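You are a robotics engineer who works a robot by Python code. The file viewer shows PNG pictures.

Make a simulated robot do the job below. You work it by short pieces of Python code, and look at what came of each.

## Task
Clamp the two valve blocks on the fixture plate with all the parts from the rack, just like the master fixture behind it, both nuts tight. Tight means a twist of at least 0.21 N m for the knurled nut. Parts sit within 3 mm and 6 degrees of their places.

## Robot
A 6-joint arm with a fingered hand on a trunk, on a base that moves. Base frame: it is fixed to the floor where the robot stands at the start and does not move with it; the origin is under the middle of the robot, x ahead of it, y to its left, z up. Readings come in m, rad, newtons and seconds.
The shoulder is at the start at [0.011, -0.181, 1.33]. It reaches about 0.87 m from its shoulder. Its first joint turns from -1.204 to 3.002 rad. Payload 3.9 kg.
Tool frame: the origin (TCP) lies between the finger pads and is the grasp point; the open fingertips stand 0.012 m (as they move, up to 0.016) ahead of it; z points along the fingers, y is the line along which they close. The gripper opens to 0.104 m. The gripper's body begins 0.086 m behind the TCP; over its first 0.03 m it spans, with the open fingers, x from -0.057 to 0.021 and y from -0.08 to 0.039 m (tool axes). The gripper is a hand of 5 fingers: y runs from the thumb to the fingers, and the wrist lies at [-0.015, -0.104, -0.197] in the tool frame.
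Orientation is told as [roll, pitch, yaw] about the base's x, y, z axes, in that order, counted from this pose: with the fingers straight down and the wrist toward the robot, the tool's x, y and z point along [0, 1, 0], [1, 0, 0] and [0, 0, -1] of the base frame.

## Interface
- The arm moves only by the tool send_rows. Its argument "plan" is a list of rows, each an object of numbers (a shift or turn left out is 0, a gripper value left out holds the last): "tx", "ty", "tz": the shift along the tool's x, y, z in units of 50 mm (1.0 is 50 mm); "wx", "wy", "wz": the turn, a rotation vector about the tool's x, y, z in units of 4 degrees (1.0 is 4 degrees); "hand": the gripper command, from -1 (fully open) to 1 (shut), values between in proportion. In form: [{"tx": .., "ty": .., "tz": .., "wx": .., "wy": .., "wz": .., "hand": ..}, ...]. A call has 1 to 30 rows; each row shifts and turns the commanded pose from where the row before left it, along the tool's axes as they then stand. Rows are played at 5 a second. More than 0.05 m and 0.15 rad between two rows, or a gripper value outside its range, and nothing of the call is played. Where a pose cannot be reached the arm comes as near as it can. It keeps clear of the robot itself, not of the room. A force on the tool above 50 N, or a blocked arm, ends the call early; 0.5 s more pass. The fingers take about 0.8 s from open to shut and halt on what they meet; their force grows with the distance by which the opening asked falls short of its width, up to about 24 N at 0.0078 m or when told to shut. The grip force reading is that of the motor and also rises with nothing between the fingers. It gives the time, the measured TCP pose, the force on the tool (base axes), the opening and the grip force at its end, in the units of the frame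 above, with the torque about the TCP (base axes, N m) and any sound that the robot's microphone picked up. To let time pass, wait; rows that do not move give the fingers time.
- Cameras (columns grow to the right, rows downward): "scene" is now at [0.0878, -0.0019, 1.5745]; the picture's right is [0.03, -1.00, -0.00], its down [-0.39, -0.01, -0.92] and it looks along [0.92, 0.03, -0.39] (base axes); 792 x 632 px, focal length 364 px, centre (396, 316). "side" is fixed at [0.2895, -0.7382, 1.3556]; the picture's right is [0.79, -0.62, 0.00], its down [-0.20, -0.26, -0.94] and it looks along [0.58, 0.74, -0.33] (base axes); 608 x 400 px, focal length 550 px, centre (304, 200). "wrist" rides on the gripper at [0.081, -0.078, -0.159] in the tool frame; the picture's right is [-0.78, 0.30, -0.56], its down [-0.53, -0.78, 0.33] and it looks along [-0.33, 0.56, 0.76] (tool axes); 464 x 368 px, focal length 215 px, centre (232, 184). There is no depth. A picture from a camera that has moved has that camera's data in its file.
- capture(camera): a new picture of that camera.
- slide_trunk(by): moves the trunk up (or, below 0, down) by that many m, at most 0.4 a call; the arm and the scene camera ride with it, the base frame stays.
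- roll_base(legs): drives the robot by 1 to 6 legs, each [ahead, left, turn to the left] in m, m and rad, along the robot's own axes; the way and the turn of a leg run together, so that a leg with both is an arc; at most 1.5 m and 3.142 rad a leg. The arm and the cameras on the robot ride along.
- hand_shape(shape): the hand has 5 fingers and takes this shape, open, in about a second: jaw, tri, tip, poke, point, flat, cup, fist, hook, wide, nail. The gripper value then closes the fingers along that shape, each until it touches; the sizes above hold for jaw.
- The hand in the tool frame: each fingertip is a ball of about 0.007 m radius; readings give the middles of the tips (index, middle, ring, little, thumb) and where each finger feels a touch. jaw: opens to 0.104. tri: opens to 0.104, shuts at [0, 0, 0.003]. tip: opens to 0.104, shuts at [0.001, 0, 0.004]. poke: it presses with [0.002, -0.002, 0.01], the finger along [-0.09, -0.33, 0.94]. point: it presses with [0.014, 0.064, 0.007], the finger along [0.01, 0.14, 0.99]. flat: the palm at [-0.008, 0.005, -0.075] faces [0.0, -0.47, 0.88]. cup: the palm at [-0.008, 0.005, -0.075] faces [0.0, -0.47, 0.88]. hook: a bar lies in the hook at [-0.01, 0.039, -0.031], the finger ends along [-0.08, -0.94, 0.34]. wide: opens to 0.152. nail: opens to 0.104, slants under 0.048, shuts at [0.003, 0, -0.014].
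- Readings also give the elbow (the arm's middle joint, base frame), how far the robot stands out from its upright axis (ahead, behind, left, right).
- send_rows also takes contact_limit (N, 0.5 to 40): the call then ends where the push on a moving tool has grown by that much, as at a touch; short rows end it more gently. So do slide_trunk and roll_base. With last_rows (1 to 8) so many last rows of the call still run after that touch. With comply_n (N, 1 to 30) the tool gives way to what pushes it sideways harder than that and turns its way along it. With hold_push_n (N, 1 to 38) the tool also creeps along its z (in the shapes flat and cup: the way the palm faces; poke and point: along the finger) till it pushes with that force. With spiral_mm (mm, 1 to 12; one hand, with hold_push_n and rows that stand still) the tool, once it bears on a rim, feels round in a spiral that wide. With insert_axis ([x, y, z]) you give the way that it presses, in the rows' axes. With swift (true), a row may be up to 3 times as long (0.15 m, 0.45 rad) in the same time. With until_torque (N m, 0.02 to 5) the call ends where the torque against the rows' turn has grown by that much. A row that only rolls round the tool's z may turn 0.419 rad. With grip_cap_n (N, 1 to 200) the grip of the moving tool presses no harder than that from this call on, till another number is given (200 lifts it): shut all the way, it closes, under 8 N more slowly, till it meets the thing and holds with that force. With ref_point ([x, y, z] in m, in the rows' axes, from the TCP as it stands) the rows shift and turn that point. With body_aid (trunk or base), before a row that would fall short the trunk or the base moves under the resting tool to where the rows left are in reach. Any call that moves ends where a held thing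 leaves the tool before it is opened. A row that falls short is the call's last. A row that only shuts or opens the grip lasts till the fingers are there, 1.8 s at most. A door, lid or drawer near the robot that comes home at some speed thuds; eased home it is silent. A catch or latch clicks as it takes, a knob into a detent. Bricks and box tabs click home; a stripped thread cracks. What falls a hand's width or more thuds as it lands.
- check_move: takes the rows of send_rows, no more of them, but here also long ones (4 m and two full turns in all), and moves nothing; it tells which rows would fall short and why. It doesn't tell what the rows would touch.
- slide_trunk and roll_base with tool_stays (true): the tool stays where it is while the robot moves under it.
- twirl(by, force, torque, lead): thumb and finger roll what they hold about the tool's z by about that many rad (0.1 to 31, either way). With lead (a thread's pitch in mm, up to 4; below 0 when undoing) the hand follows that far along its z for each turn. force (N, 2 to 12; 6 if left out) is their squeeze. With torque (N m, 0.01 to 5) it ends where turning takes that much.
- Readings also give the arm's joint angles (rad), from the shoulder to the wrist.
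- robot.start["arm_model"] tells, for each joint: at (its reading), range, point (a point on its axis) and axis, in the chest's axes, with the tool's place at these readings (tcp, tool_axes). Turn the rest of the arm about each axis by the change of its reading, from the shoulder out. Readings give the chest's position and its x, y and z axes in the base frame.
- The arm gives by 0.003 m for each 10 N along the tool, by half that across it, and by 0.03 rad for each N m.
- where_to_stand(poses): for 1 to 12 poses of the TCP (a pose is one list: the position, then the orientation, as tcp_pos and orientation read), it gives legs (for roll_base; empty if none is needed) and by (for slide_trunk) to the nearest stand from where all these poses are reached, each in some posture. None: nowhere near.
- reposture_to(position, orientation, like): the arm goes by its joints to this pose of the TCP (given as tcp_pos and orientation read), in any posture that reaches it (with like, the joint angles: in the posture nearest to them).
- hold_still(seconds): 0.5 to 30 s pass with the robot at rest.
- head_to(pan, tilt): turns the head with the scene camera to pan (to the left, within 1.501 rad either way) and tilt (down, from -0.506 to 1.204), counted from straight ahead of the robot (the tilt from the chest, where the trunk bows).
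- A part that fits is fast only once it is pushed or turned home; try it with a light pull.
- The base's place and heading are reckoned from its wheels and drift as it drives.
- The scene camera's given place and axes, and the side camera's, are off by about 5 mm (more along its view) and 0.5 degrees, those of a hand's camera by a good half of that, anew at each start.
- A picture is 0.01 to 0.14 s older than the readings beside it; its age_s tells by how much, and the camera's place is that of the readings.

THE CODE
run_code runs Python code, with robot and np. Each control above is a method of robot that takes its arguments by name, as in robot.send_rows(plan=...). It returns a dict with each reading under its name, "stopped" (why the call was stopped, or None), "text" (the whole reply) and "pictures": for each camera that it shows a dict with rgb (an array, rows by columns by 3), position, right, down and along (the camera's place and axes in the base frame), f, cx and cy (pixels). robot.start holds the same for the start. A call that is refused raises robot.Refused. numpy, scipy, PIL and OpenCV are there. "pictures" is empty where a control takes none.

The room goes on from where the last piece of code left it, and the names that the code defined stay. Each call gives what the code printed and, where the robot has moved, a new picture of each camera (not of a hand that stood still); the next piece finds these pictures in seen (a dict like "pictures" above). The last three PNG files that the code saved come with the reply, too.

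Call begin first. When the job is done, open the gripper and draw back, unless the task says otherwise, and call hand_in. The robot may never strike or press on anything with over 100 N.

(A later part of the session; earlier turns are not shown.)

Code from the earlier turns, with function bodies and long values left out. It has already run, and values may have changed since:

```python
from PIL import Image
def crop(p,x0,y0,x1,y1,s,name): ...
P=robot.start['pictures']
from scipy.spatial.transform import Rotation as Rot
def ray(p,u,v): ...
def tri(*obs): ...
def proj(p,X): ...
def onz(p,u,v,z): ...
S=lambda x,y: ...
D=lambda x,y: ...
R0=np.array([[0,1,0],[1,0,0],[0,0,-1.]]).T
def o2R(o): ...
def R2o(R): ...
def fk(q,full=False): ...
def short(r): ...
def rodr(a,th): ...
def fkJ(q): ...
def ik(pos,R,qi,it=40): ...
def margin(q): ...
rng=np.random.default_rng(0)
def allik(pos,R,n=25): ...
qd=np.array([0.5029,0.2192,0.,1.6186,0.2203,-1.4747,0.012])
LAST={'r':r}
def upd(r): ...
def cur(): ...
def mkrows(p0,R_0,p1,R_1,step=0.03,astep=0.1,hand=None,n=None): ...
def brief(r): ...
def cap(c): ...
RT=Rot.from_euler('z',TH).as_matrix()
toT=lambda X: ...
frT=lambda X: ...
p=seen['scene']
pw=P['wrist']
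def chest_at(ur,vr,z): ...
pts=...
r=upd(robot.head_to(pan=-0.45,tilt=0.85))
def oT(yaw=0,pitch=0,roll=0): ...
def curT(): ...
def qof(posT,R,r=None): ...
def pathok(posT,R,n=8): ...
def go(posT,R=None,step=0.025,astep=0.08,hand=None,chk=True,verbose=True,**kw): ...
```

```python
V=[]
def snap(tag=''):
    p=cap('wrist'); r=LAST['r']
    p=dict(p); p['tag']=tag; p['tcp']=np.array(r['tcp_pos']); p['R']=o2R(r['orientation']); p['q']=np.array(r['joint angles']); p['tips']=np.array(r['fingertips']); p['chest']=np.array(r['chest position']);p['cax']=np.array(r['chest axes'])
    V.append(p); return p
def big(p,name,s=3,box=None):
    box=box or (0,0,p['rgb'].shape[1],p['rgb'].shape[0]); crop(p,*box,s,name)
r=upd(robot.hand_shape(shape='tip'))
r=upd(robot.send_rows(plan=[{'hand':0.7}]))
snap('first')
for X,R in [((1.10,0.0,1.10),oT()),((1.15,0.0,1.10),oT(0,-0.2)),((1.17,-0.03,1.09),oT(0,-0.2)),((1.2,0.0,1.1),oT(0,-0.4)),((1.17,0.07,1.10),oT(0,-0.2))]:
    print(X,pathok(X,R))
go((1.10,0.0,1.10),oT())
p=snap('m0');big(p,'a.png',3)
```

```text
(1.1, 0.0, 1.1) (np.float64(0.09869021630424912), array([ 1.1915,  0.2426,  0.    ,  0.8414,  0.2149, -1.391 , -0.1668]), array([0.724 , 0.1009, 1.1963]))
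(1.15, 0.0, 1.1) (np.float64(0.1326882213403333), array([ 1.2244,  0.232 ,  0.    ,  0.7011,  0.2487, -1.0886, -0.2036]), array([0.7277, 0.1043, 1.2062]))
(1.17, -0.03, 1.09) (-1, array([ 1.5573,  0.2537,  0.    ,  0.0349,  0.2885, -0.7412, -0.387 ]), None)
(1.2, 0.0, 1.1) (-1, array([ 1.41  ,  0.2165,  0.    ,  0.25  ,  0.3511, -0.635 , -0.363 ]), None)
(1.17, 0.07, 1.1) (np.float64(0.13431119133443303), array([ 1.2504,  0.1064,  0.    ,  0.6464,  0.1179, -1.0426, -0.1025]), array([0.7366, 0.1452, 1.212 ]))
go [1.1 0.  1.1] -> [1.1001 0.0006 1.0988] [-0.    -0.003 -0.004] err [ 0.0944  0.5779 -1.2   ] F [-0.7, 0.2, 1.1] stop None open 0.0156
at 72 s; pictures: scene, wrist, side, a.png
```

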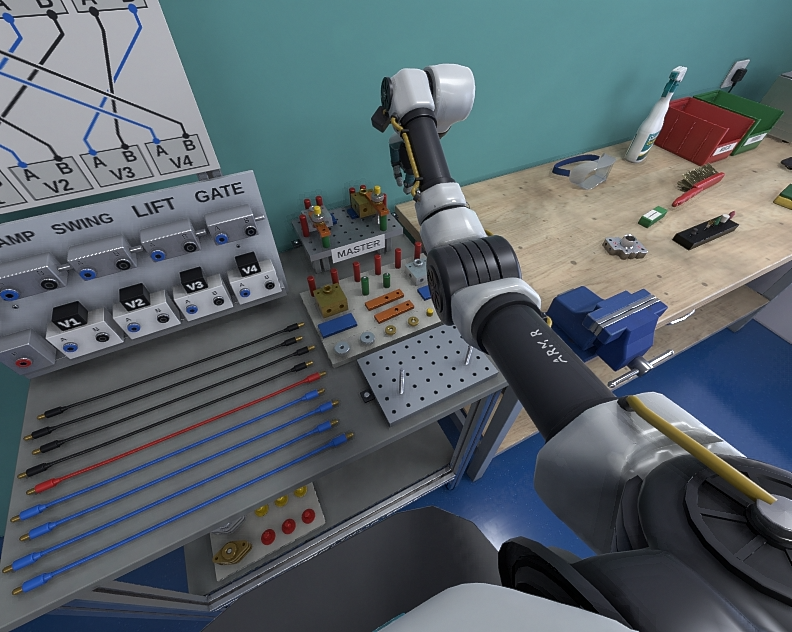

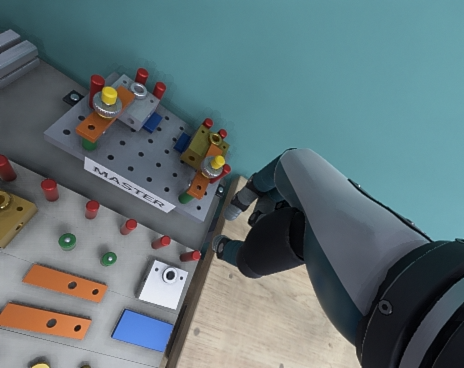

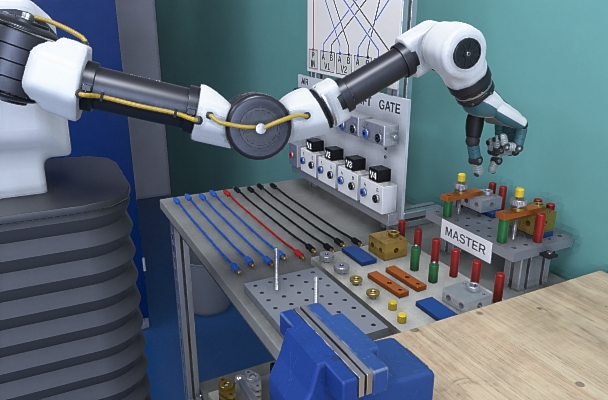

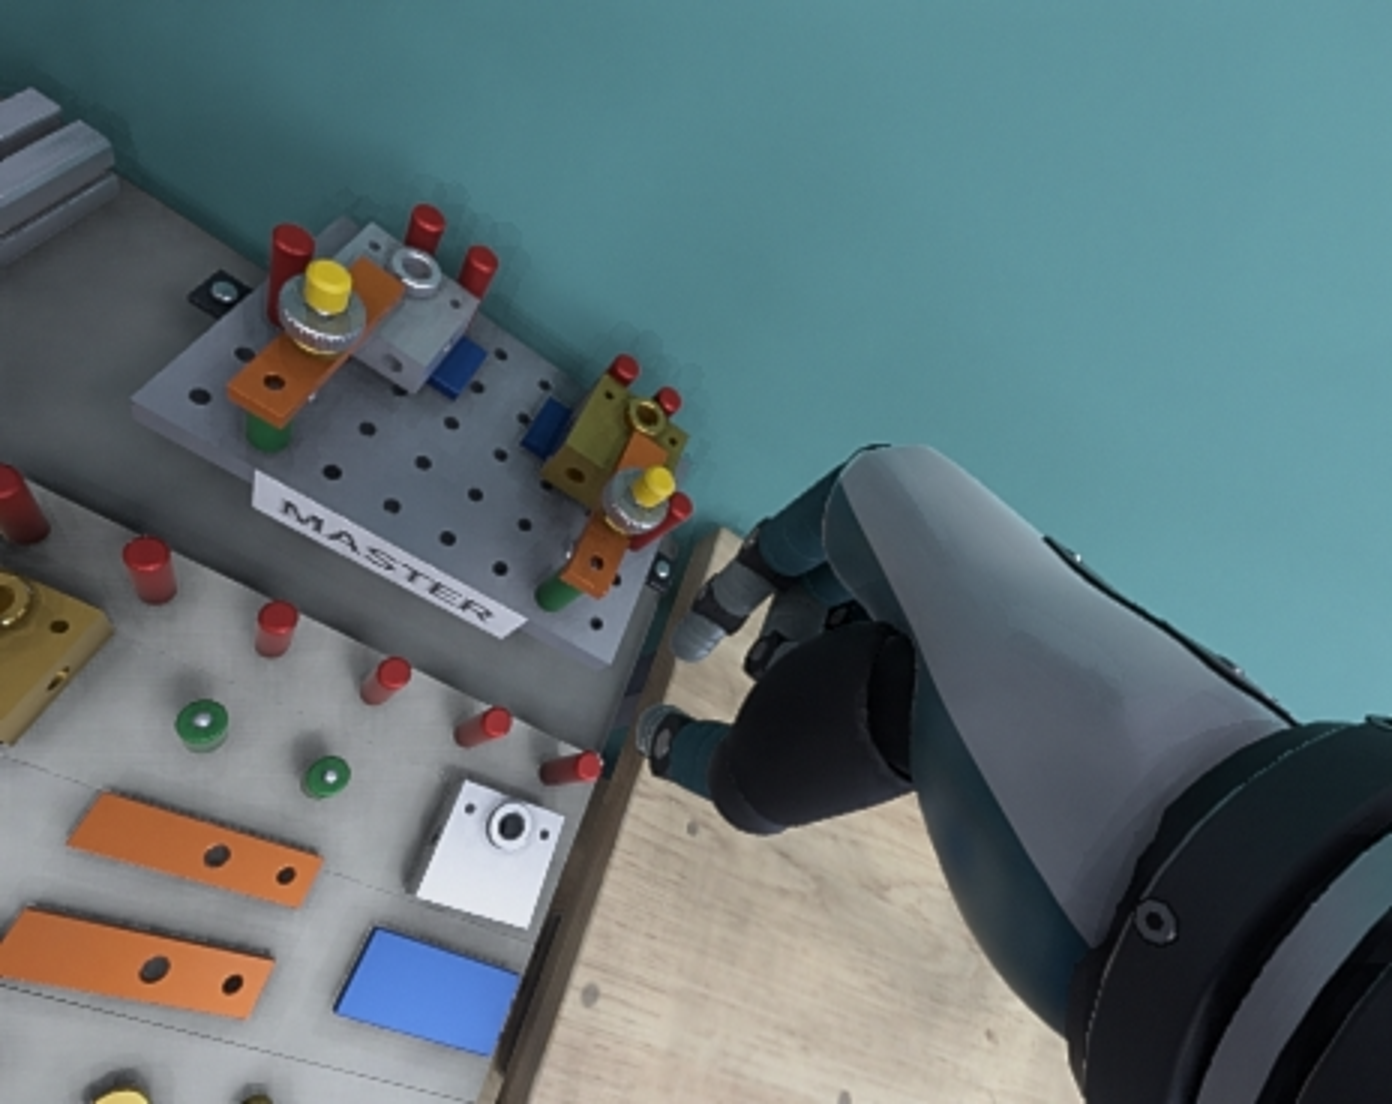

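```python
p=V[-1]
CAMP=p['R'].T@(p['position']-p['tcp']); CAMR=p['R'].T@np.array([p['right'],p['down'],p['along']]).T
print(CAMP,CAMR)
def vcam(posT,R):
    M=R@CAMR
    return dict(position=frT(posT)+R@CAMP,right=M[:,0],down=M[:,1],along=M[:,2],f=215.3,cx=232.,cy=184.)
ML=frT([1.22,0.16,0.98]);MR=frT([1.22,0.01,0.98])
cands=[((1.15,0.0,1.08),oT(0,-0.2)),((1.11,-0.04,1.06),oT(-0.6,0)),((1.12,-0.05,1.06),oT(-0.7,-0.2)),((1.14,0.09,1.085),oT(0,-0.1)),((1.05,0.02,1.0),oT(0,-0.2)),((1.08,-0.08,1.02),oT(0.5,-0.2)),((1.1,-0.1,1.02),oT(0.0,-0.1)),((1.10,-0.05,1.05),oT(0.0,0,-0.4)),((1.10,0.05,1.07),oT(0.0,-0.3,-0.5))]
for X,R in cands:
    c=vcam(X,R); m,q,el=pathok(X,R)
    print(X,'m',round(m,2),'cam',toT(c['position']),proj(c,ML),proj(c,MR),np.linalg.norm(c['position']-ML).round(3),np.linalg.norm(c['position']-MR).round(3),'el',el)
```

```text
[ 0.0807 -0.0796 -0.1601] [[-0.7757 -0.535  -0.3348]
 [ 0.2962 -0.777   0.5554]
 [-0.5573  0.3317  0.7612]]
(1.15, 0.0, 1.08) m 0.63 cam [1.0402 0.0807 1.2211] [ 82.2778 139.6035] [190.1135 204.1897] 0.311 0.309 el [0.7259 0.1037 1.1929]
(1.11, -0.04, 1.06) m 0.56 cam [1.0899 0.0716 1.2201] [-67.4654 127.6331] [139.3965 147.6115] 0.287 0.28 el [0.7315 0.1168 1.2016]
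(1.12, -0.05, 1.06) m 0.57 cam [1.088  0.0825 1.2011] [-166.7558  172.6969] [111.8325 172.4181] 0.269 0.268 el [0.7179 0.1248 1.1594]
(1.14, 0.09, 1.085) m 0.48 cam [1.0448 0.1707 1.2364] [159.0034 169.7546] [242.5083 222.0757] 0.311 0.35 el [0.7299 0.1547 1.1794]
(1.05, 0.02, 1.0) m 0.6 cam [0.9402 0.1007 1.1411] [159.5845  68.1608] [247.2008 138.6944] 0.328 0.335 el [0.6316 0.0881 1.0539]
(1.08, -0.08, 1.02) m -1 cam [ 0.9449 -0.0618  1.1611] [170.5762  63.0931] [227.6556 139.4898] 0.397 0.337 el None
(1.1, -0.1, 1.02) m 0.49 cam [ 1.0048 -0.0193  1.1714] [27.1459  2.    ] [163.1618 103.6775] 0.339 0.289 el [0.7108 0.0509 1.203 ]
(1.1, -0.05, 1.05) m 0.59 cam [1.0204 0.0867 1.1661] [ 71.1206 -43.6431] [187.5014 110.9879] 0.283 0.283 el [0.7149 0.1163 1.1565]
(1.1, 0.05, 1.07) m 0.38 cam [0.9938 0.1976 1.1438] [113.6946  91.8756] [189.5881 180.9671] 0.282 0.336 el [0.6741 0.1858 1.0792]
at 72 s; pictures: none, as the robot has not moved
```

```python
def around(p,XT,half,s):
    u,v=proj(p,frT(XT));u=int(u);v=int(v)
    return np.array(Image.fromarray(p['rgb']).crop((u-half,v-half,u+half,v+half)).resize((2*half*s,2*half*s),Image.BICUBIC))
i0=len(V)
for k,(X,R) in enumerate([((1.15,0.0,1.085),oT(0,-0.2)),((1.15,0.09,1.085),oT(0,-0.1)),((1.12,0.04,1.075),oT(-0.6,0.1)),((1.11,-0.04,1.065),oT(-0.6,0)),((1.1,-0.09,1.04),oT(0.0,-0.1)),((1.05,0.02,1.01),oT(0,-0.2))]):
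    go(X,R); snap('m%d'%(k+1))
ims=[around(p,[1.22,0.085,0.97],100,4) for p in V[i0:]]
for k in range(3): Image.fromarray(np.hstack(ims[2*k:2*k+2])).save('abc'[k]+'.png')
```

```text
go [1.15  0.    1.085] -> [1.1496 0.001  1.0848] [-0.003 -0.197  0.005] err [-0.3685  1.0227 -0.2   ] F [-0.3, 0.1, 0.3] stop None open 0.0156
go [1.15  0.09  1.085] -> [1.1497 0.0889 1.0876] [ 0.003 -0.1    0.002] err [-0.2623 -1.1342  2.6   ] F [0.1, 0.3, -0.6] stop None open 0.0156
go [1.12  0.04  1.075] -> [1.12   0.0399 1.0736] [-0.003  0.1   -0.603] err [ 0.0349 -0.0663 -1.4   ] F [1.0, 0.2, 0.5] stop None open 0.0156
go [ 1.11  -0.04   1.065] -> [ 1.1104 -0.0406  1.0655] [ 0.004  0.001 -0.6  ] err [ 0.4468 -0.5782  0.5   ] F [1.2, 0.1, -0.1] stop None open 0.0156
go [ 1.1  -0.09  1.04] -> [ 1.1008 -0.0891  1.0401] [-0.003 -0.098  0.006] err [0.785  0.8574 0.1   ] F [0.4, 0.1, 0.7] stop None open 0.0156
go [1.05 0.02 1.01] -> [1.0504 0.02   1.0098] [-0.002 -0.199 -0.002] err [ 0.426   0.0188 -0.2   ] F [-0.3, -0.3, -0.2] stop None open 0.0156
at 83 s; pictures: scene, wrist, side, a.png, b.png, c.png
```

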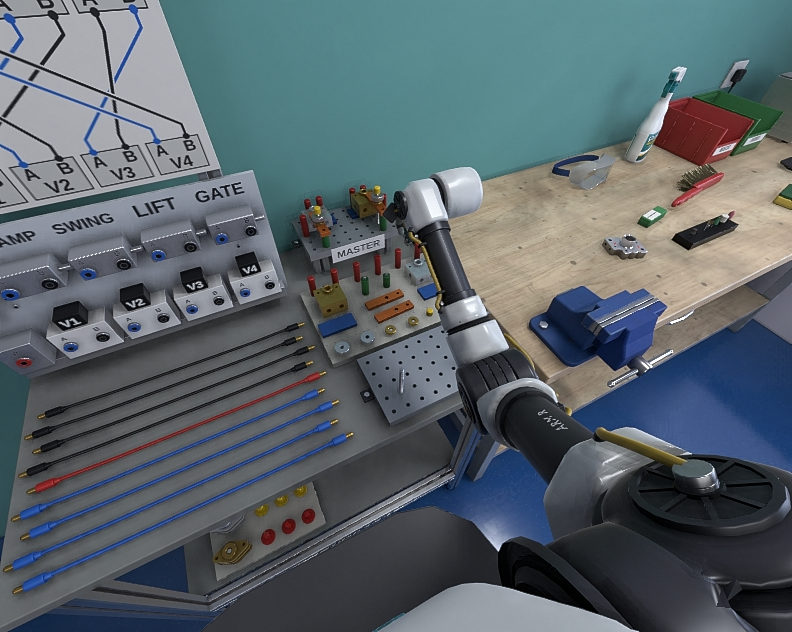

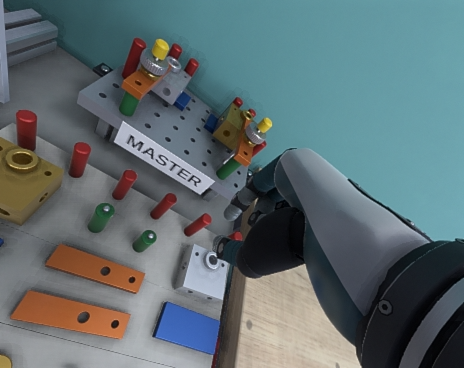

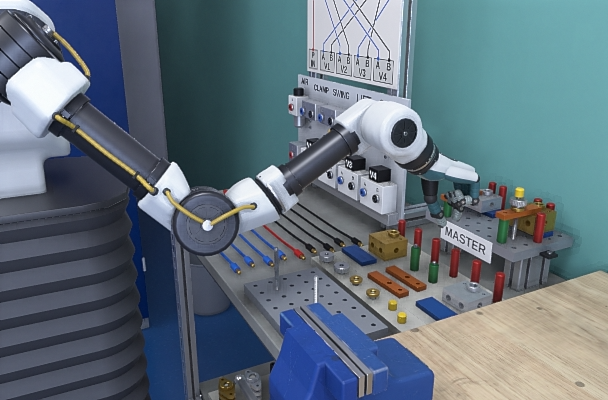

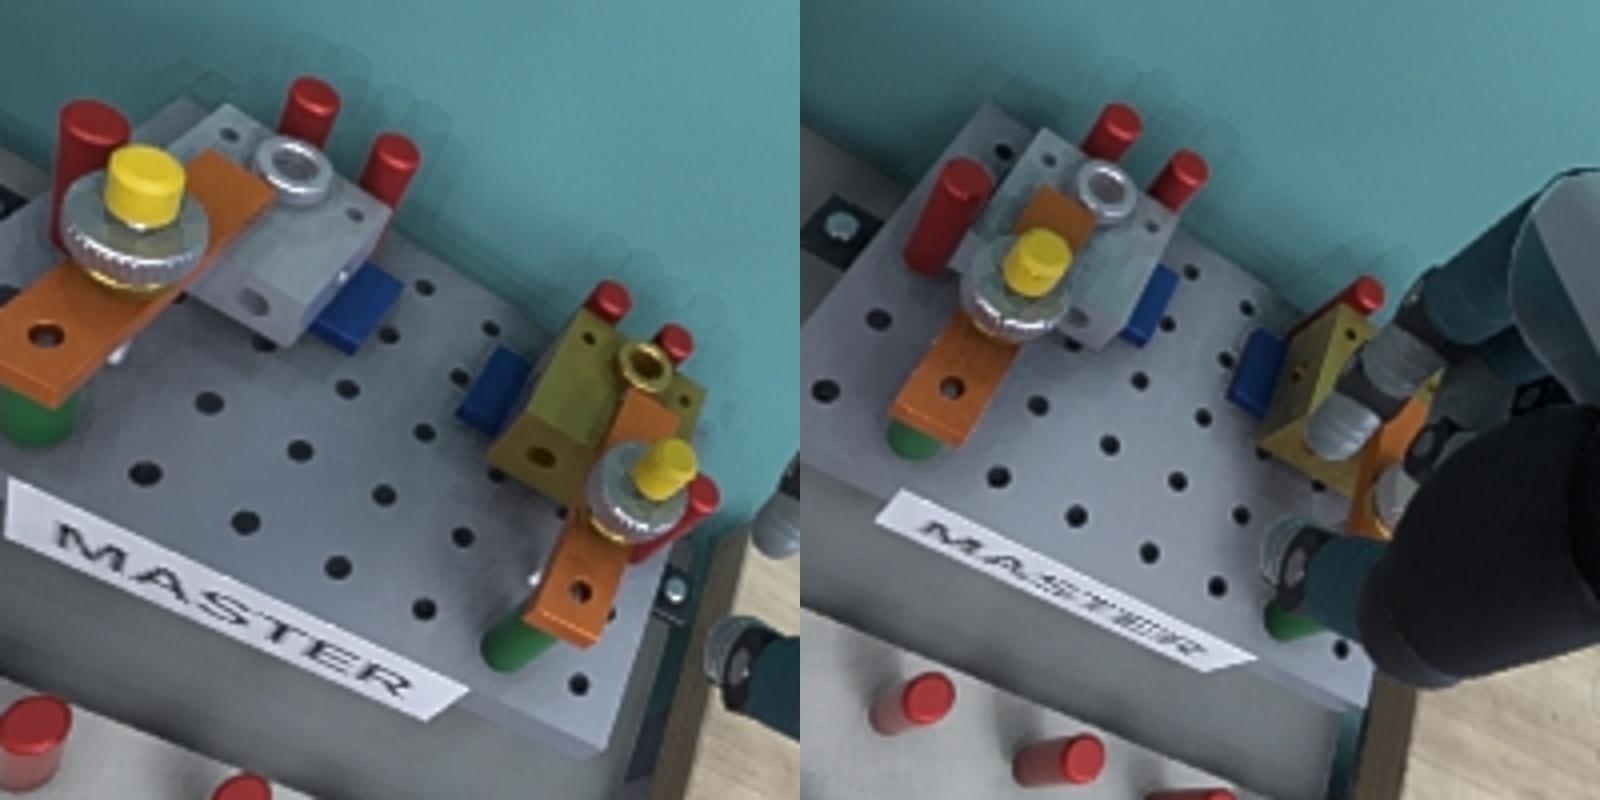

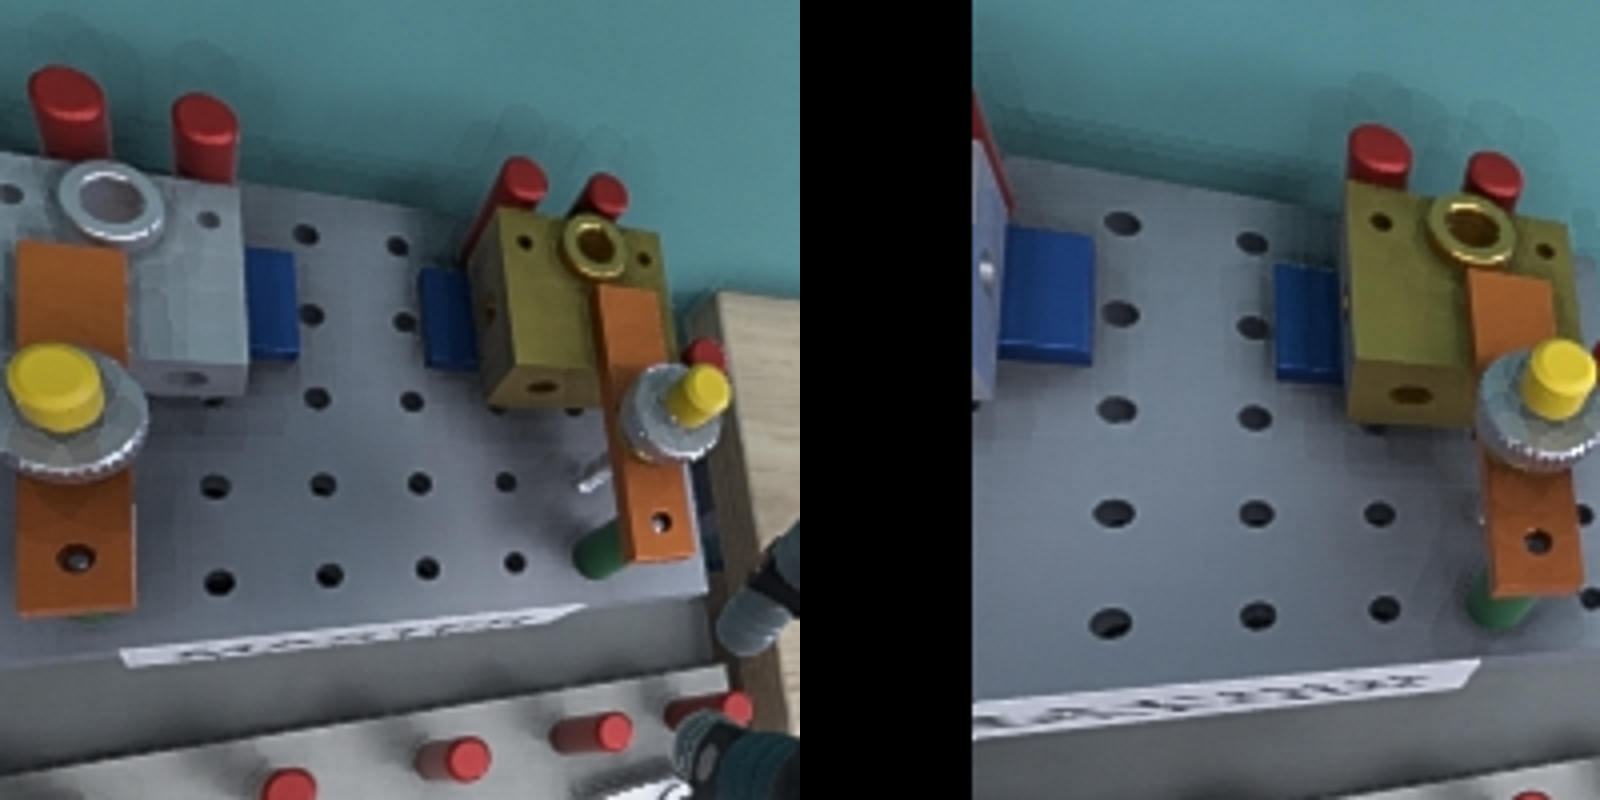

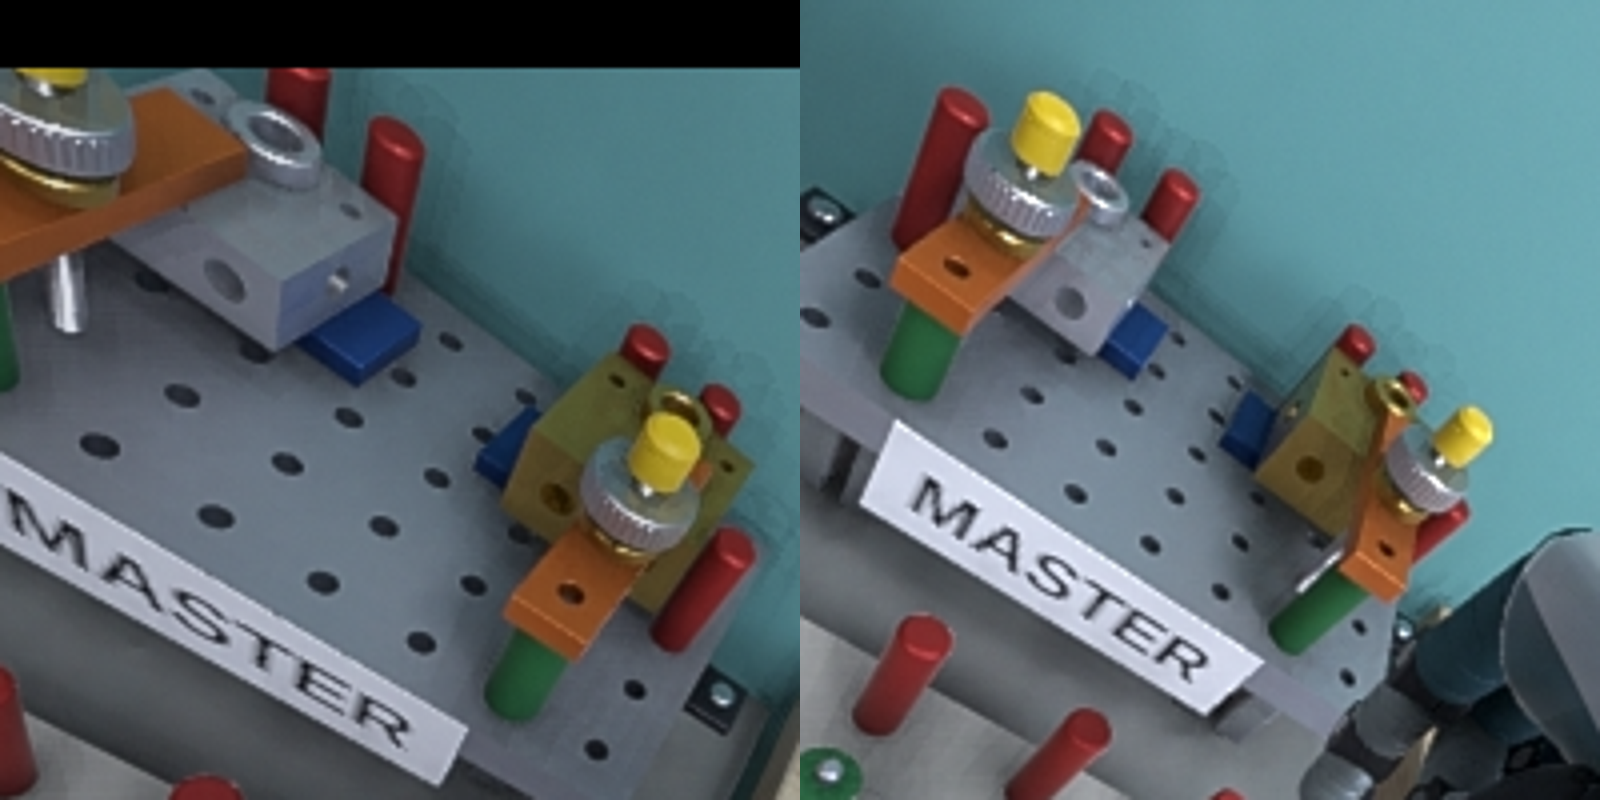

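```python
# obstacle boxes in table frame: (u0,u1,v0,v1,z0,z1)
OBS={'table':(0.70,1.32,-0.09,0.82,0.0,0.868),'studL':(0.765,0.80,0.14,0.18,0.8,0.955),'studR':(0.765,0.80,-0.01,0.03,0.8,0.967),
     'work':(0.74,0.89,-0.03,0.2,0.8,0.93),'rack':(0.9,1.12,-0.07,0.25,0.8,0.925),
     'bench':(0.65,1.32,-1.5,-0.09,0,0.918),'vice':(0.58,0.83,-0.36,-0.15,0.85,1.03),'panel':(1.085,1.3,0.27,0.8,0.8,1.5),'master':(1.14,1.31,-0.045,0.21,0.8,1.045),'wall':(1.31,1.5,-2,2,0,3)}
def boxd(X,b):
    lo=np.array(b[0::2]);hi=np.array(b[1::2]);return np.linalg.norm(np.maximum(0,np.maximum(lo-X,X-hi)),axis=-1)
def armclear(q,r=None):
    r=r or LAST['r'];C=np.array(r['chest axes']).T;c=np.array(r['chest position'])
    pos,R,J,ps=fkJ(q);W=lambda x:toT(C@x+c)
    sh,el,fa,wr=W(ps[1]),W(ps[2]),W(ps[3]),W(ps[4]);Rw=RT.T@C@R;tp=W(pos)
    S=[('upper',sh+(el-sh)*s,0.055) for s in (0.5,0.75)]+[('elbow',el,0.062)]+[('fore',el+(wr-el)*s,rr) for s,rr in ((0.2,0.05),(0.35,0.045),(0.5,0.035),(0.65,0.035),(0.8,0.035))]+[('wrist',wr,0.06),('wristR',wr+Rw@np.array([-0.06,0,0]),0.055),('cam',tp+Rw@CAMP,0.03),('hand',tp+Rw@np.array([-0.017,-0.06,-0.135]),0.045)]
    return min((round(float(boxd(X,b)-rr),3),n,k) for n,X,rr in S for k,b in OBS.items())
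def pathok(posT,R,n=8):
    r=LAST['r'];C=np.array(r['chest axes']).T;c=np.array(r['chest position']);p0,R_0=cur();q=np.array(r['joint angles']);m=9;cl=(9,)
    rv=Rot.from_matrix(R_0.T@R).as_rotvec()
    for s in np.linspace(0,1,n+1)[1:]:
        q,ok=ik(C.T@(p0+(frT(posT)-p0)*s-c),C.T@R_0@Rot.from_rotvec(rv*s).as_matrix(),q)
        if not ok: return -1,q,None
        m=min(m,margin(q));cl=min(cl,armclear(q))
    return round(float(m),2),q,cl
def go(posT,R=None,step=0.025,astep=0.08,hand=None,chk=True,verbose=True,mincl=0.008,**kw):
    posT=np.array(posT,float)
    p0,R_0=cur()
    if R is None: R=R_0
    rows=mkrows(p0,R_0,frT(posT),R,step,astep,hand)
    if chk:
        m,q,cl=pathok(posT,R)
        if m<0: raise Exception('unreachable by model %s %s'%(posT,q))
        if cl[0]<mincl: raise Exception('clearance %s %s'%(posT,cl))
    for i in range(0,len(rows),30):
        r=upd(robot.send_rows(plan=rows[i:i+30],**kw))
        if r['stopped']: break
    if verbose:
        p,o=curT(); print('go',p,o,'err',np.round((p-posT)*1000,1),'F',r['wrist_force'],'stop',r['stopped'],'open',r['opening'])
    return r
r=LAST['r'];print(proj(seen['side'],r['elbow']),armclear(np.array(r['joint angles'])), r['joint angles'])
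for X in [(1.105,0.228,0.91),(1.105,0.09,0.91),(1.105,-0.05,0.91),(0.93,0.22,0.875),(0.93,0.1,0.875),(0.93,-0.02,0.875),(0.87,0.16,0.91),(0.87,0.01,0.91),(0.81,0.19,0.91),(0.81,-0.02,0.91),(0.75,0.16,0.90),(0.75,0.01,0.90),(0.78,0.16,0.98),(0.78,0.01,0.99)]:
    s=''
    for yaw in (-1.57,-0.8,0,0.8,1.57):
        m,q,cl=pathok(X,oT(yaw)); s+=' | %s %s'%(m,cl and (cl[0],cl[1][:2],cl[2]))
    print(X,s)
```

```text
[200.309  219.7062] (0.095, 'fore', 'studR') [0.672, 0.274, 0.0, 1.447, 0.281, -1.264, -0.04]
(1.105, 0.228, 0.91)  | -1 None | -1 None | 0.24 (0.026, 'ha', 'panel') | -1 None | -1 None
(1.105, 0.09, 0.91)  | -1 None | 0.33 (0.011, 'ca', 'master') | 0.47 (0.05, 'ha', 'master') | -1 None | -1 None
(1.105, -0.05, 0.91)  | -1 None | -1 None | -1 None | -1 None | -1 None
(0.93, 0.22, 0.875)  | 0.02 (0.044, 'ca', 'panel') | -1 None | 0.14 (0.035, 'ha', 'work') | 0.37 (0.036, 'ha', 'work') | 0.17 (0.04, 'ha', 'rack')
(0.93, 0.1, 0.875)  | 0.25 (0.038, 'ha', 'work') | 0.29 (0.035, 'ha', 'work') | 0.5 (0.035, 'ha', 'work') | 0.52 (0.036, 'ha', 'work') | 0.17 (0.04, 'ha', 'rack')
(0.93, -0.02, 0.875)  | 0.36 (0.038, 'ha', 'work') | 0.61 (0.035, 'ha', 'work') | 0.71 (0.014, 'wr', 'vice') | 0.58 (0.012, 'wr', 'vice') | -1 None
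(0.87, 0.16, 0.91)  | 0.06 (0.067, 'ha', 'studL') | 0.06 (0.047, 'ha', 'studL') | 0.29 (0.046, 'ha', 'studL') | 0.37 (0.06, 'ha', 'studL') | 0.03 (0.07, 'ha', 'work')
(0.87, 0.01, 0.91)  | 0.17 (0.057, 'ha', 'studR') | 0.45 (0.035, 'ha', 'studR') | 0.57 (0.034, 'ha', 'studR') | 0.61 (0.032, 'wr', 'vice') | 0.08 (0.05, 'wr', 'vice')
(0.81, 0.19, 0.91)  | -1 None | -1 None | 0.09 (0.046, 'ha', 'studL') | 0.3 (0.045, 'ha', 'studL') | -1 None
(0.81, -0.02, 0.91)  | 0.1 (0.034, 'ha', 'studR') | 0.42 (0.034, 'ha', 'studR') | 0.42 (0.039, 'ha', 'studR') | 0.63 (0.022, 'wr', 'vice') | 0.19 (0.022, 'wr', 'vice')
(0.75, 0.16, 0.9)  | -1 None | -1 None | 0.17 (0.057, 'ha', 'studL') | 0.18 (0.053, 'ha', 'studL') | 0.14 (0.045, 'ha', 'studL')
(0.75, 0.01, 0.9)  | 0.08 (0.04, 'ha', 'studR') | 0.3 (0.044, 'ha', 'studR') | 0.25 (0.045, 'ha', 'studR') | -1 None | 0.44 (0.027, 'wr', 'vice')
(0.78, 0.16, 0.98)  | -1 None | -1 None | 0.12 (0.094, 'fo', 'studR') | 0.13 (0.094, 'fo', 'studR') | 0.02 (0.094, 'fo', 'studR')
(0.78, 0.01, 0.99)  | -1 None | 0.11 (0.095, 'fo', 'studR') | -1 None | -1 None | 0.3 (0.059, 'el', 'vice')
at 83 s; pictures: none, as the robot has not moved
```

```python
i1=len(V)
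L=[((1.03,0.10,0.97),oT(0,0)),((1.02,0.0,0.97),oT(0,0)),((0.97,-0.05,0.99),oT(0,0)),((0.93,0.0,0.99),oT(0,0)),((0.92,0.10,0.99),oT(0,0)),((0.95,0.16,0.99),oT(0.6,0)),
   ((0.86,0.10,1.0),oT(0.6,0)),((0.84,0.10,1.0),oT(0,0)),((0.83,0.02,1.0),oT(0,0)),((0.80,0.0,1.0),oT(-0.7,0)),((0.85,-0.04,1.0),oT(-0.5,0.15)),((0.86,0.0,1.04),oT(0.6,0)),((0.9,0.05,1.03),oT(0,0.15,0.2)),((0.88,0.03,1.0),oT(0,-0.1,-0.25))]
for X,R in L:
    try:
        go(X,R); snap('c')
    except Exception as e: print(e)
def sheet(ps,name,cols=3,s=1.2):
    ims=[p['rgb'] for p in ps]
    while len(ims)%cols: ims.append(np.zeros_like(ims[0]))
    im=np.vstack([np.hstack(ims[i:i+cols]) for i in range(0,len(ims),cols)])
    Image.fromarray(im).resize((int(im.shape[1]*s),int(im.shape[0]*s)),Image.BICUBIC).save(name)
sheet(V[i1:i1+6],'a.png');sheet(V[i1+6:],'b.png')
print(i1,len(V))
```

```text
go [1.0322 0.1009 0.9696] [ 0.002  0.    -0.004] err [ 2.2  0.9 -0.4] F [-0.6, -0.2, -0.2] stop None open 0.0156
go [ 1.0185 -0.0019  0.9691] [ 0.002  0.    -0.003] err [-1.5 -1.9 -0.9] F [0.2, 0.3, -0.6] stop None open 0.0156
go [ 0.9696 -0.0491  0.9894] [ 0.    -0.001  0.006] err [-0.4  0.9 -0.6] F [-0.1, -0.1, -0.2] stop None open 0.0156
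go [ 0.9323 -0.0004  0.9921] [-0.003 -0.005 -0.005] err [ 2.3 -0.4  2.1] F [0.0, 0.2, -0.2] stop None open 0.0156
go [0.9168 0.1011 0.9896] [0.004 0.002 0.003] err [-3.2  1.1 -0.4] F [0.1, 0.6, -1.1] stop None open 0.0156
go [0.9511 0.1594 0.9897] [-0.003  0.007  0.605] err [ 1.1 -0.6 -0.3] F [0.4, 0.2, -0.3] stop None open 0.0156
go [0.8574 0.0982 0.9996] [ 0.001 -0.006  0.595] err [-2.6 -1.8 -0.4] F [0.4, -0.5, 0.2] stop None open 0.0156
go [0.8411 0.1011 0.9991] [0.002 0.003 0.003] err [ 1.1  1.1 -0.9] F [-0.2, 0.2, -0.4] stop None open 0.0156
go [0.8291 0.0195 0.9998] [-0.003 -0.002 -0.003] err [-0.9 -0.5 -0.2] F [-0.3, -0.2, 0.2] stop None open 0.0156
go [ 0.7999 -0.0013  1.0009] [-0.004 -0.003 -0.699] err [-0.1 -1.3  0.9] F [0.3, -0.5, -0.2] stop None open 0.0156
go [ 0.8514 -0.0396  1.0001] [ 0.003  0.152 -0.497] err [1.4 0.4 0.1] F [0.1, -0.4, -0.1] stop None open 0.0156
go [0.8602 0.0018 1.0396] [0.001 0.002 0.597] err [ 0.2  1.8 -0.4] F [0.0, 0.7, 0.5] stop None open 0.0156
go [0.9    0.049  1.0306] [0.208 0.15  0.003] err [ 0.  -1.   0.6] F [0.3, -0.2, -0.3] stop None open 0.0156
go [0.8798 0.0314 1.0006] [-0.257 -0.098  0.002] err [-0.2  1.4  0.6] F [0.9, -0.4, -1.1] stop None open 0.0156
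8 22
at 110 s; pictures: scene, wrist, side, a.png, b.png
```

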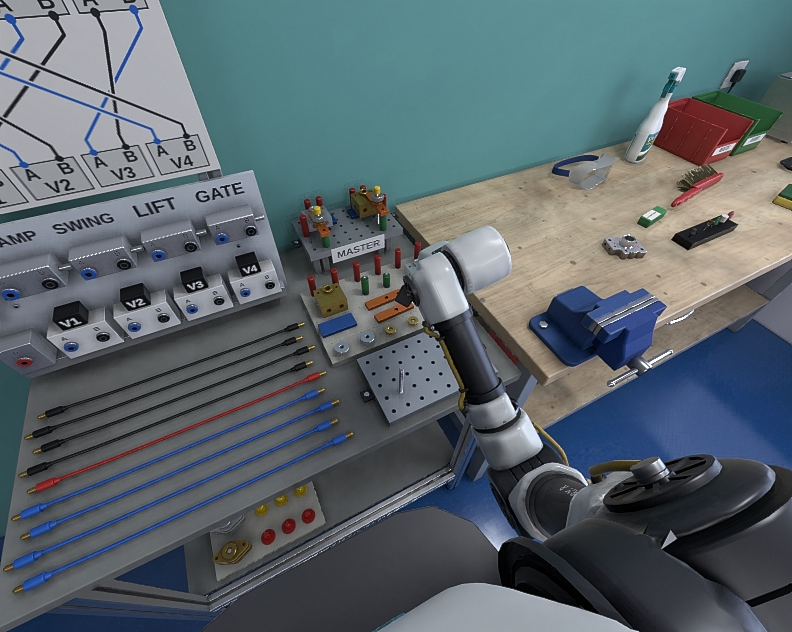

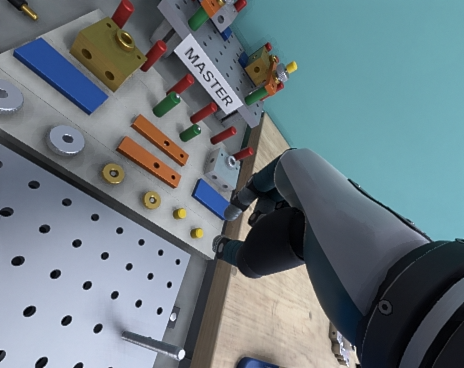

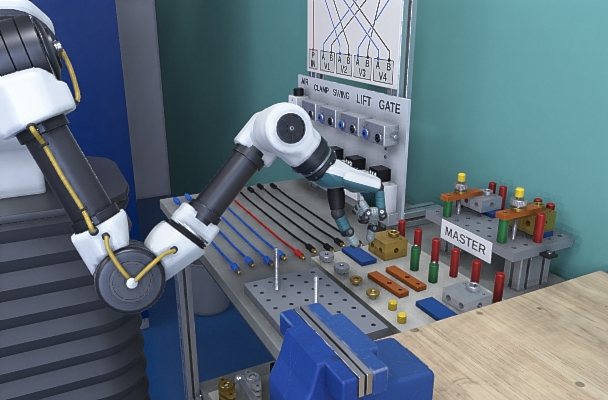

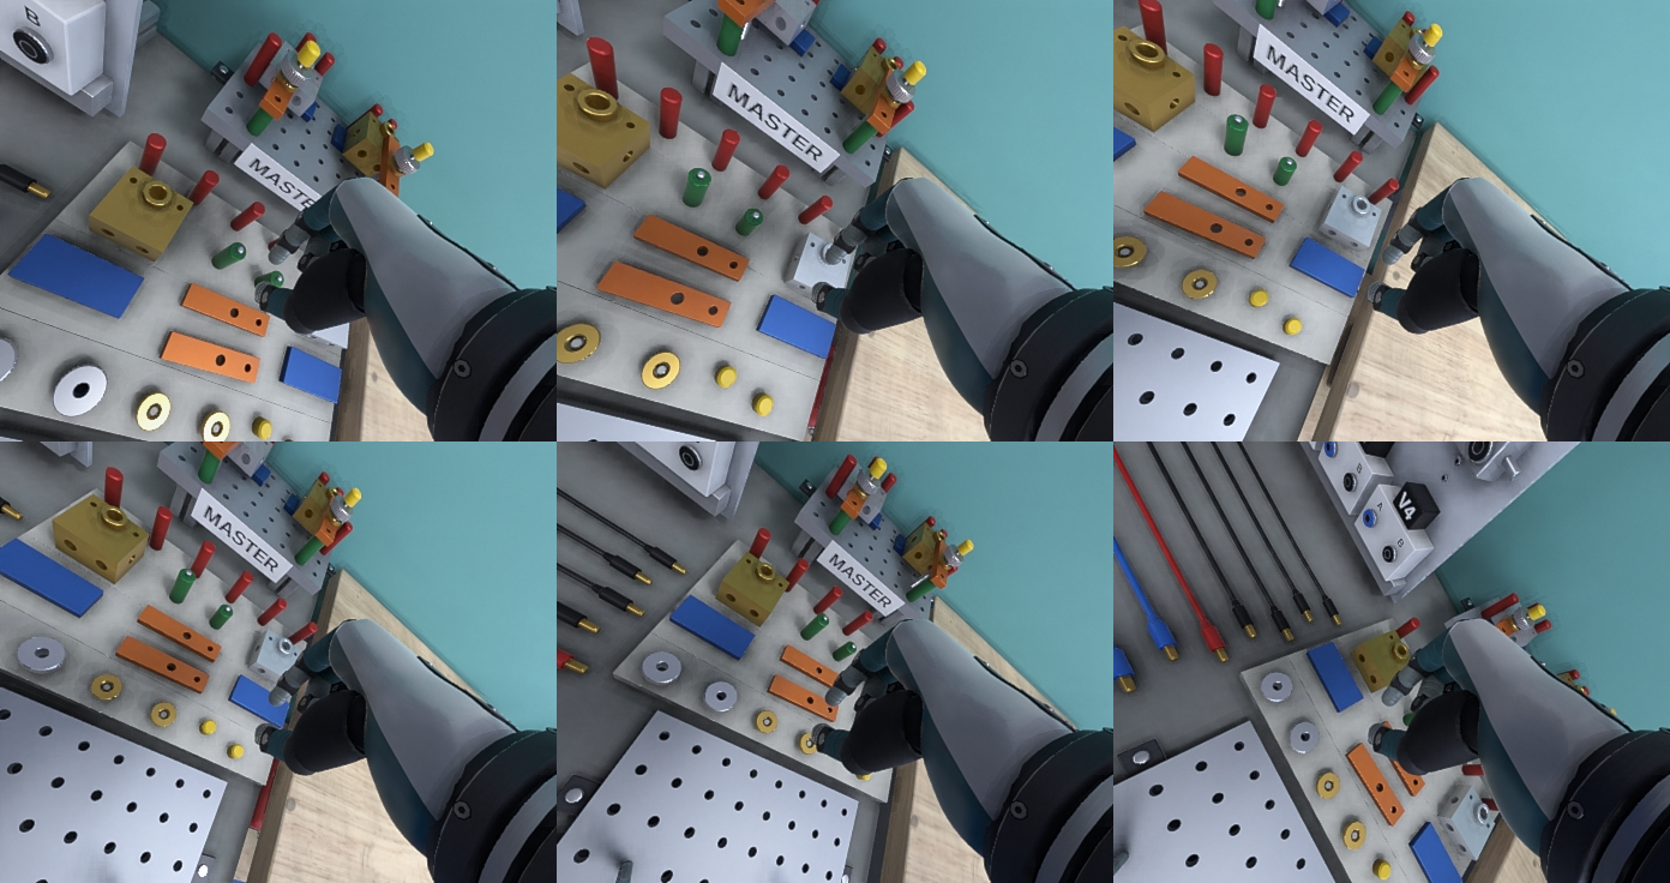

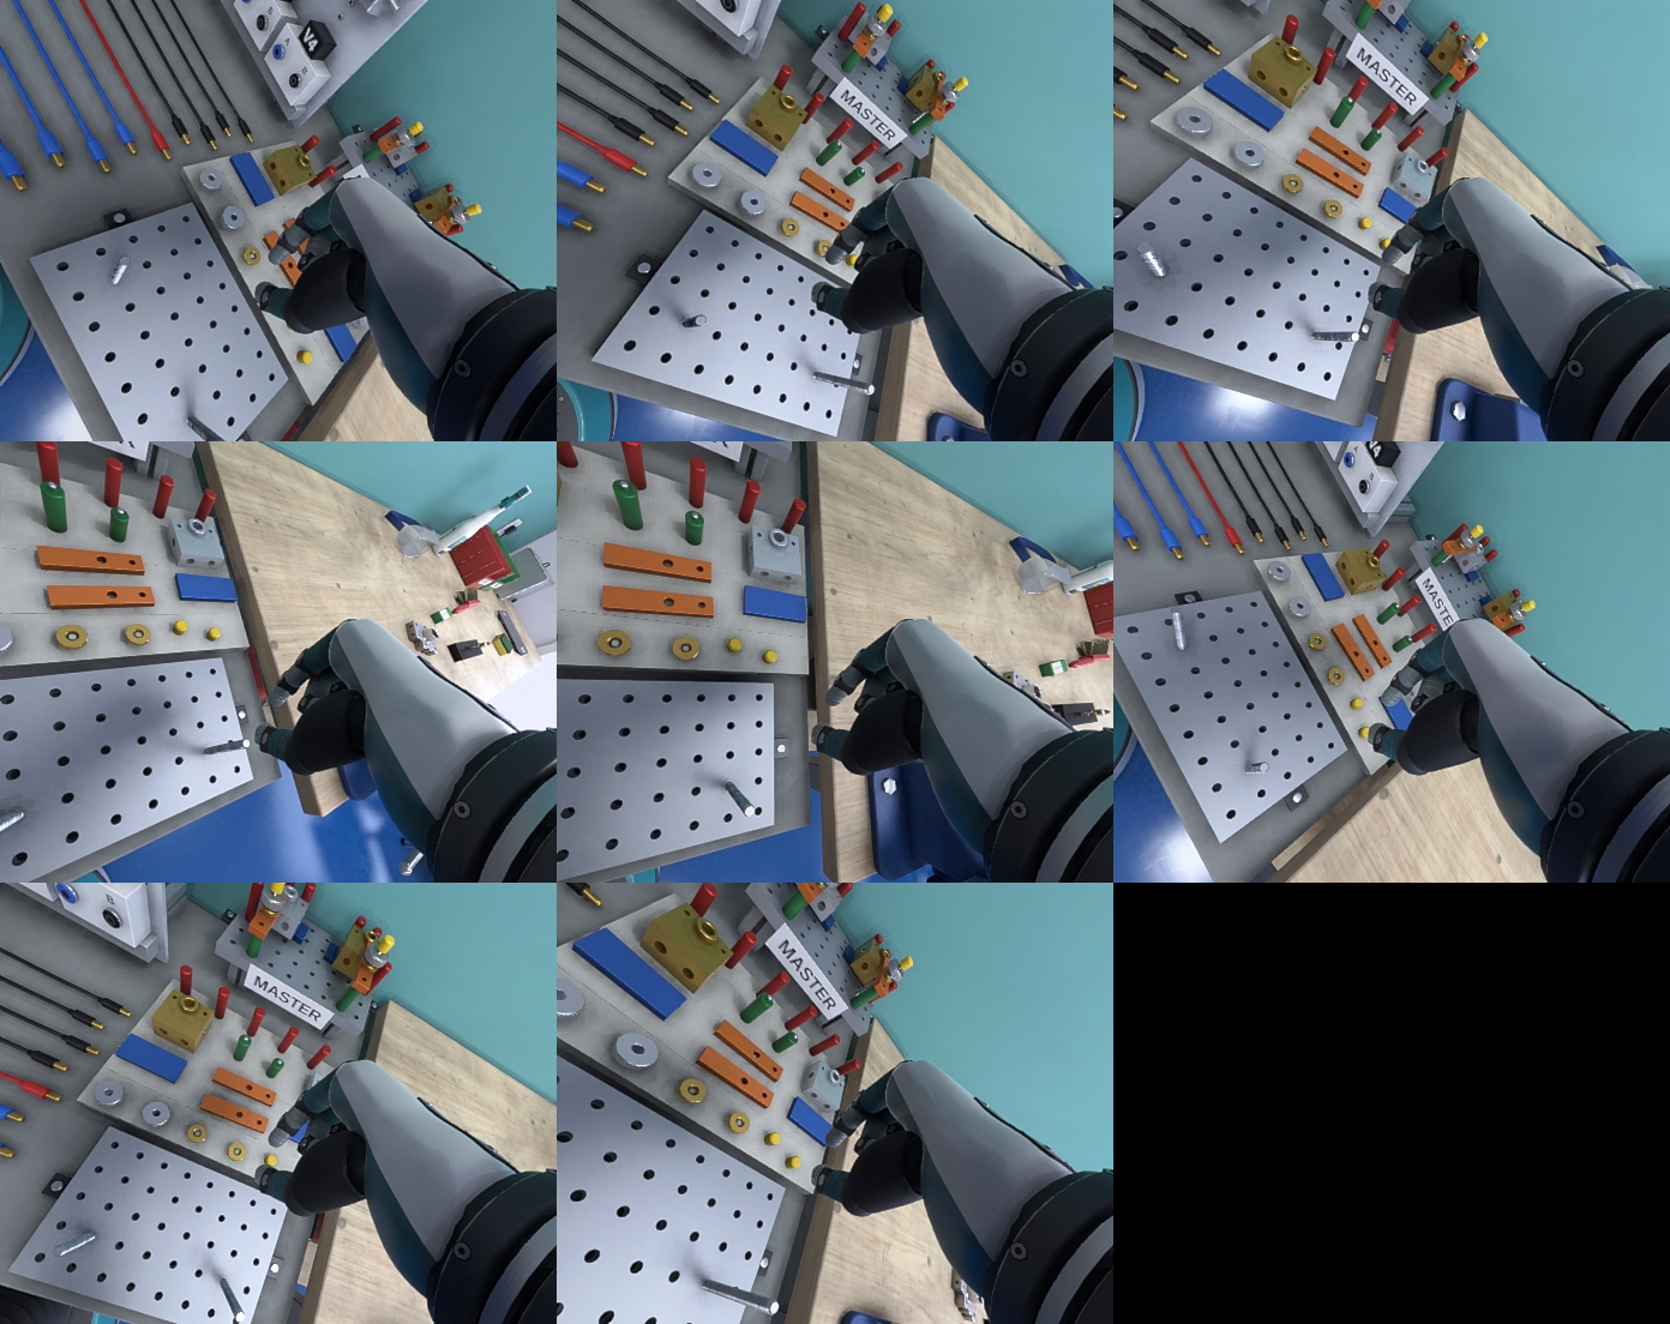

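```python
import cv2
from scipy import ndimage as ndi
def holes(p,minA=6,maxA=260):
    g=p['rgb'].astype(float).mean(2)
    bg=cv2.morphologyEx(g.astype(np.float32),cv2.MORPH_CLOSE,cv2.getStructuringElement(cv2.MORPH_ELLIPSE,(19,19)))
    bg=cv2.medianBlur(g.astype(np.uint8),21).astype(float)
    rel=(bg-g)/np.maximum(bg,1)
    lab,n=ndi.label(rel>0.3);out=[]
    for i,sl in enumerate(ndi.find_objects(lab)):
        m=lab[sl]==i+1;A=m.sum()
        if A<minA or A>maxA: continue
        y0,y1,x0,x1=sl[0].start-2,sl[0].stop+2,sl[1].start-2,sl[1].stop+2
        if y0<0 or x0<0 or y1>g.shape[0] or x1>g.shape[1]: continue
        mm=ndi.binary_fill_holes(lab[y0:y1,x0:x1]==i+1)
        md=ndi.binary_dilation(mm)
        ring=ndi.binary_dilation(md,iterations=1)&~md
        rg=g[y0:y1,x0:x1][ring]
        if rg.std()/rg.mean()>0.13: continue
        w=np.clip((rg.mean()-g[y0:y1,x0:x1])/rg.mean()/0.45,0,1)*md; w[ndi.binary_erosion(mm)]=1
        yy,xx=np.mgrid[y0:y1,x0:x1]
        cx,cy=(w*xx).sum()/w.sum(),(w*yy).sum()/w.sum()
        cov=np.cov(np.array([xx.ravel(),yy.ravel()]),aweights=w.ravel()+1e-9,ddof=0);ev=np.linalg.eigvalsh(cov)
        if ev[1]/ev[0]>9 or w.sum()/(4*np.pi*np.sqrt(ev[0]*ev[1]))<0.8: continue
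        out.append((cx+0.5,cy+0.5,w.sum()))
    return np.array(out).reshape(-1,3)
for p in V: p['holes']=holes(p)
print([len(p['holes']) for p in V])
im=np.full((1000,1400,3),255,np.uint8)
cols=rng.integers(0,200,(40,3))
for k,p in enumerate(V):
    for u,v,a in p['holes']:
        for z,off,u0 in ((0.868,0,0.7),(0.948,500,1.1)):
            X=toT(onz(p,u,v,z))
            if u0<X[0]<u0+0.22: cv2.circle(im,(int((0.25-X[1])*4000),int(off+500-(X[0]-u0)*2200)),3,tuple(int(c) for c in cols[k]),-1)
Image.fromarray(im).save('a.png')
```

```text
[52, 30, 25, 21, 30, 23, 21, 27, 24, 30, 37, 45, 48, 28, 46, 47, 52, 43, 40, 46, 66, 43]
at 110 s; pictures: a.png
```

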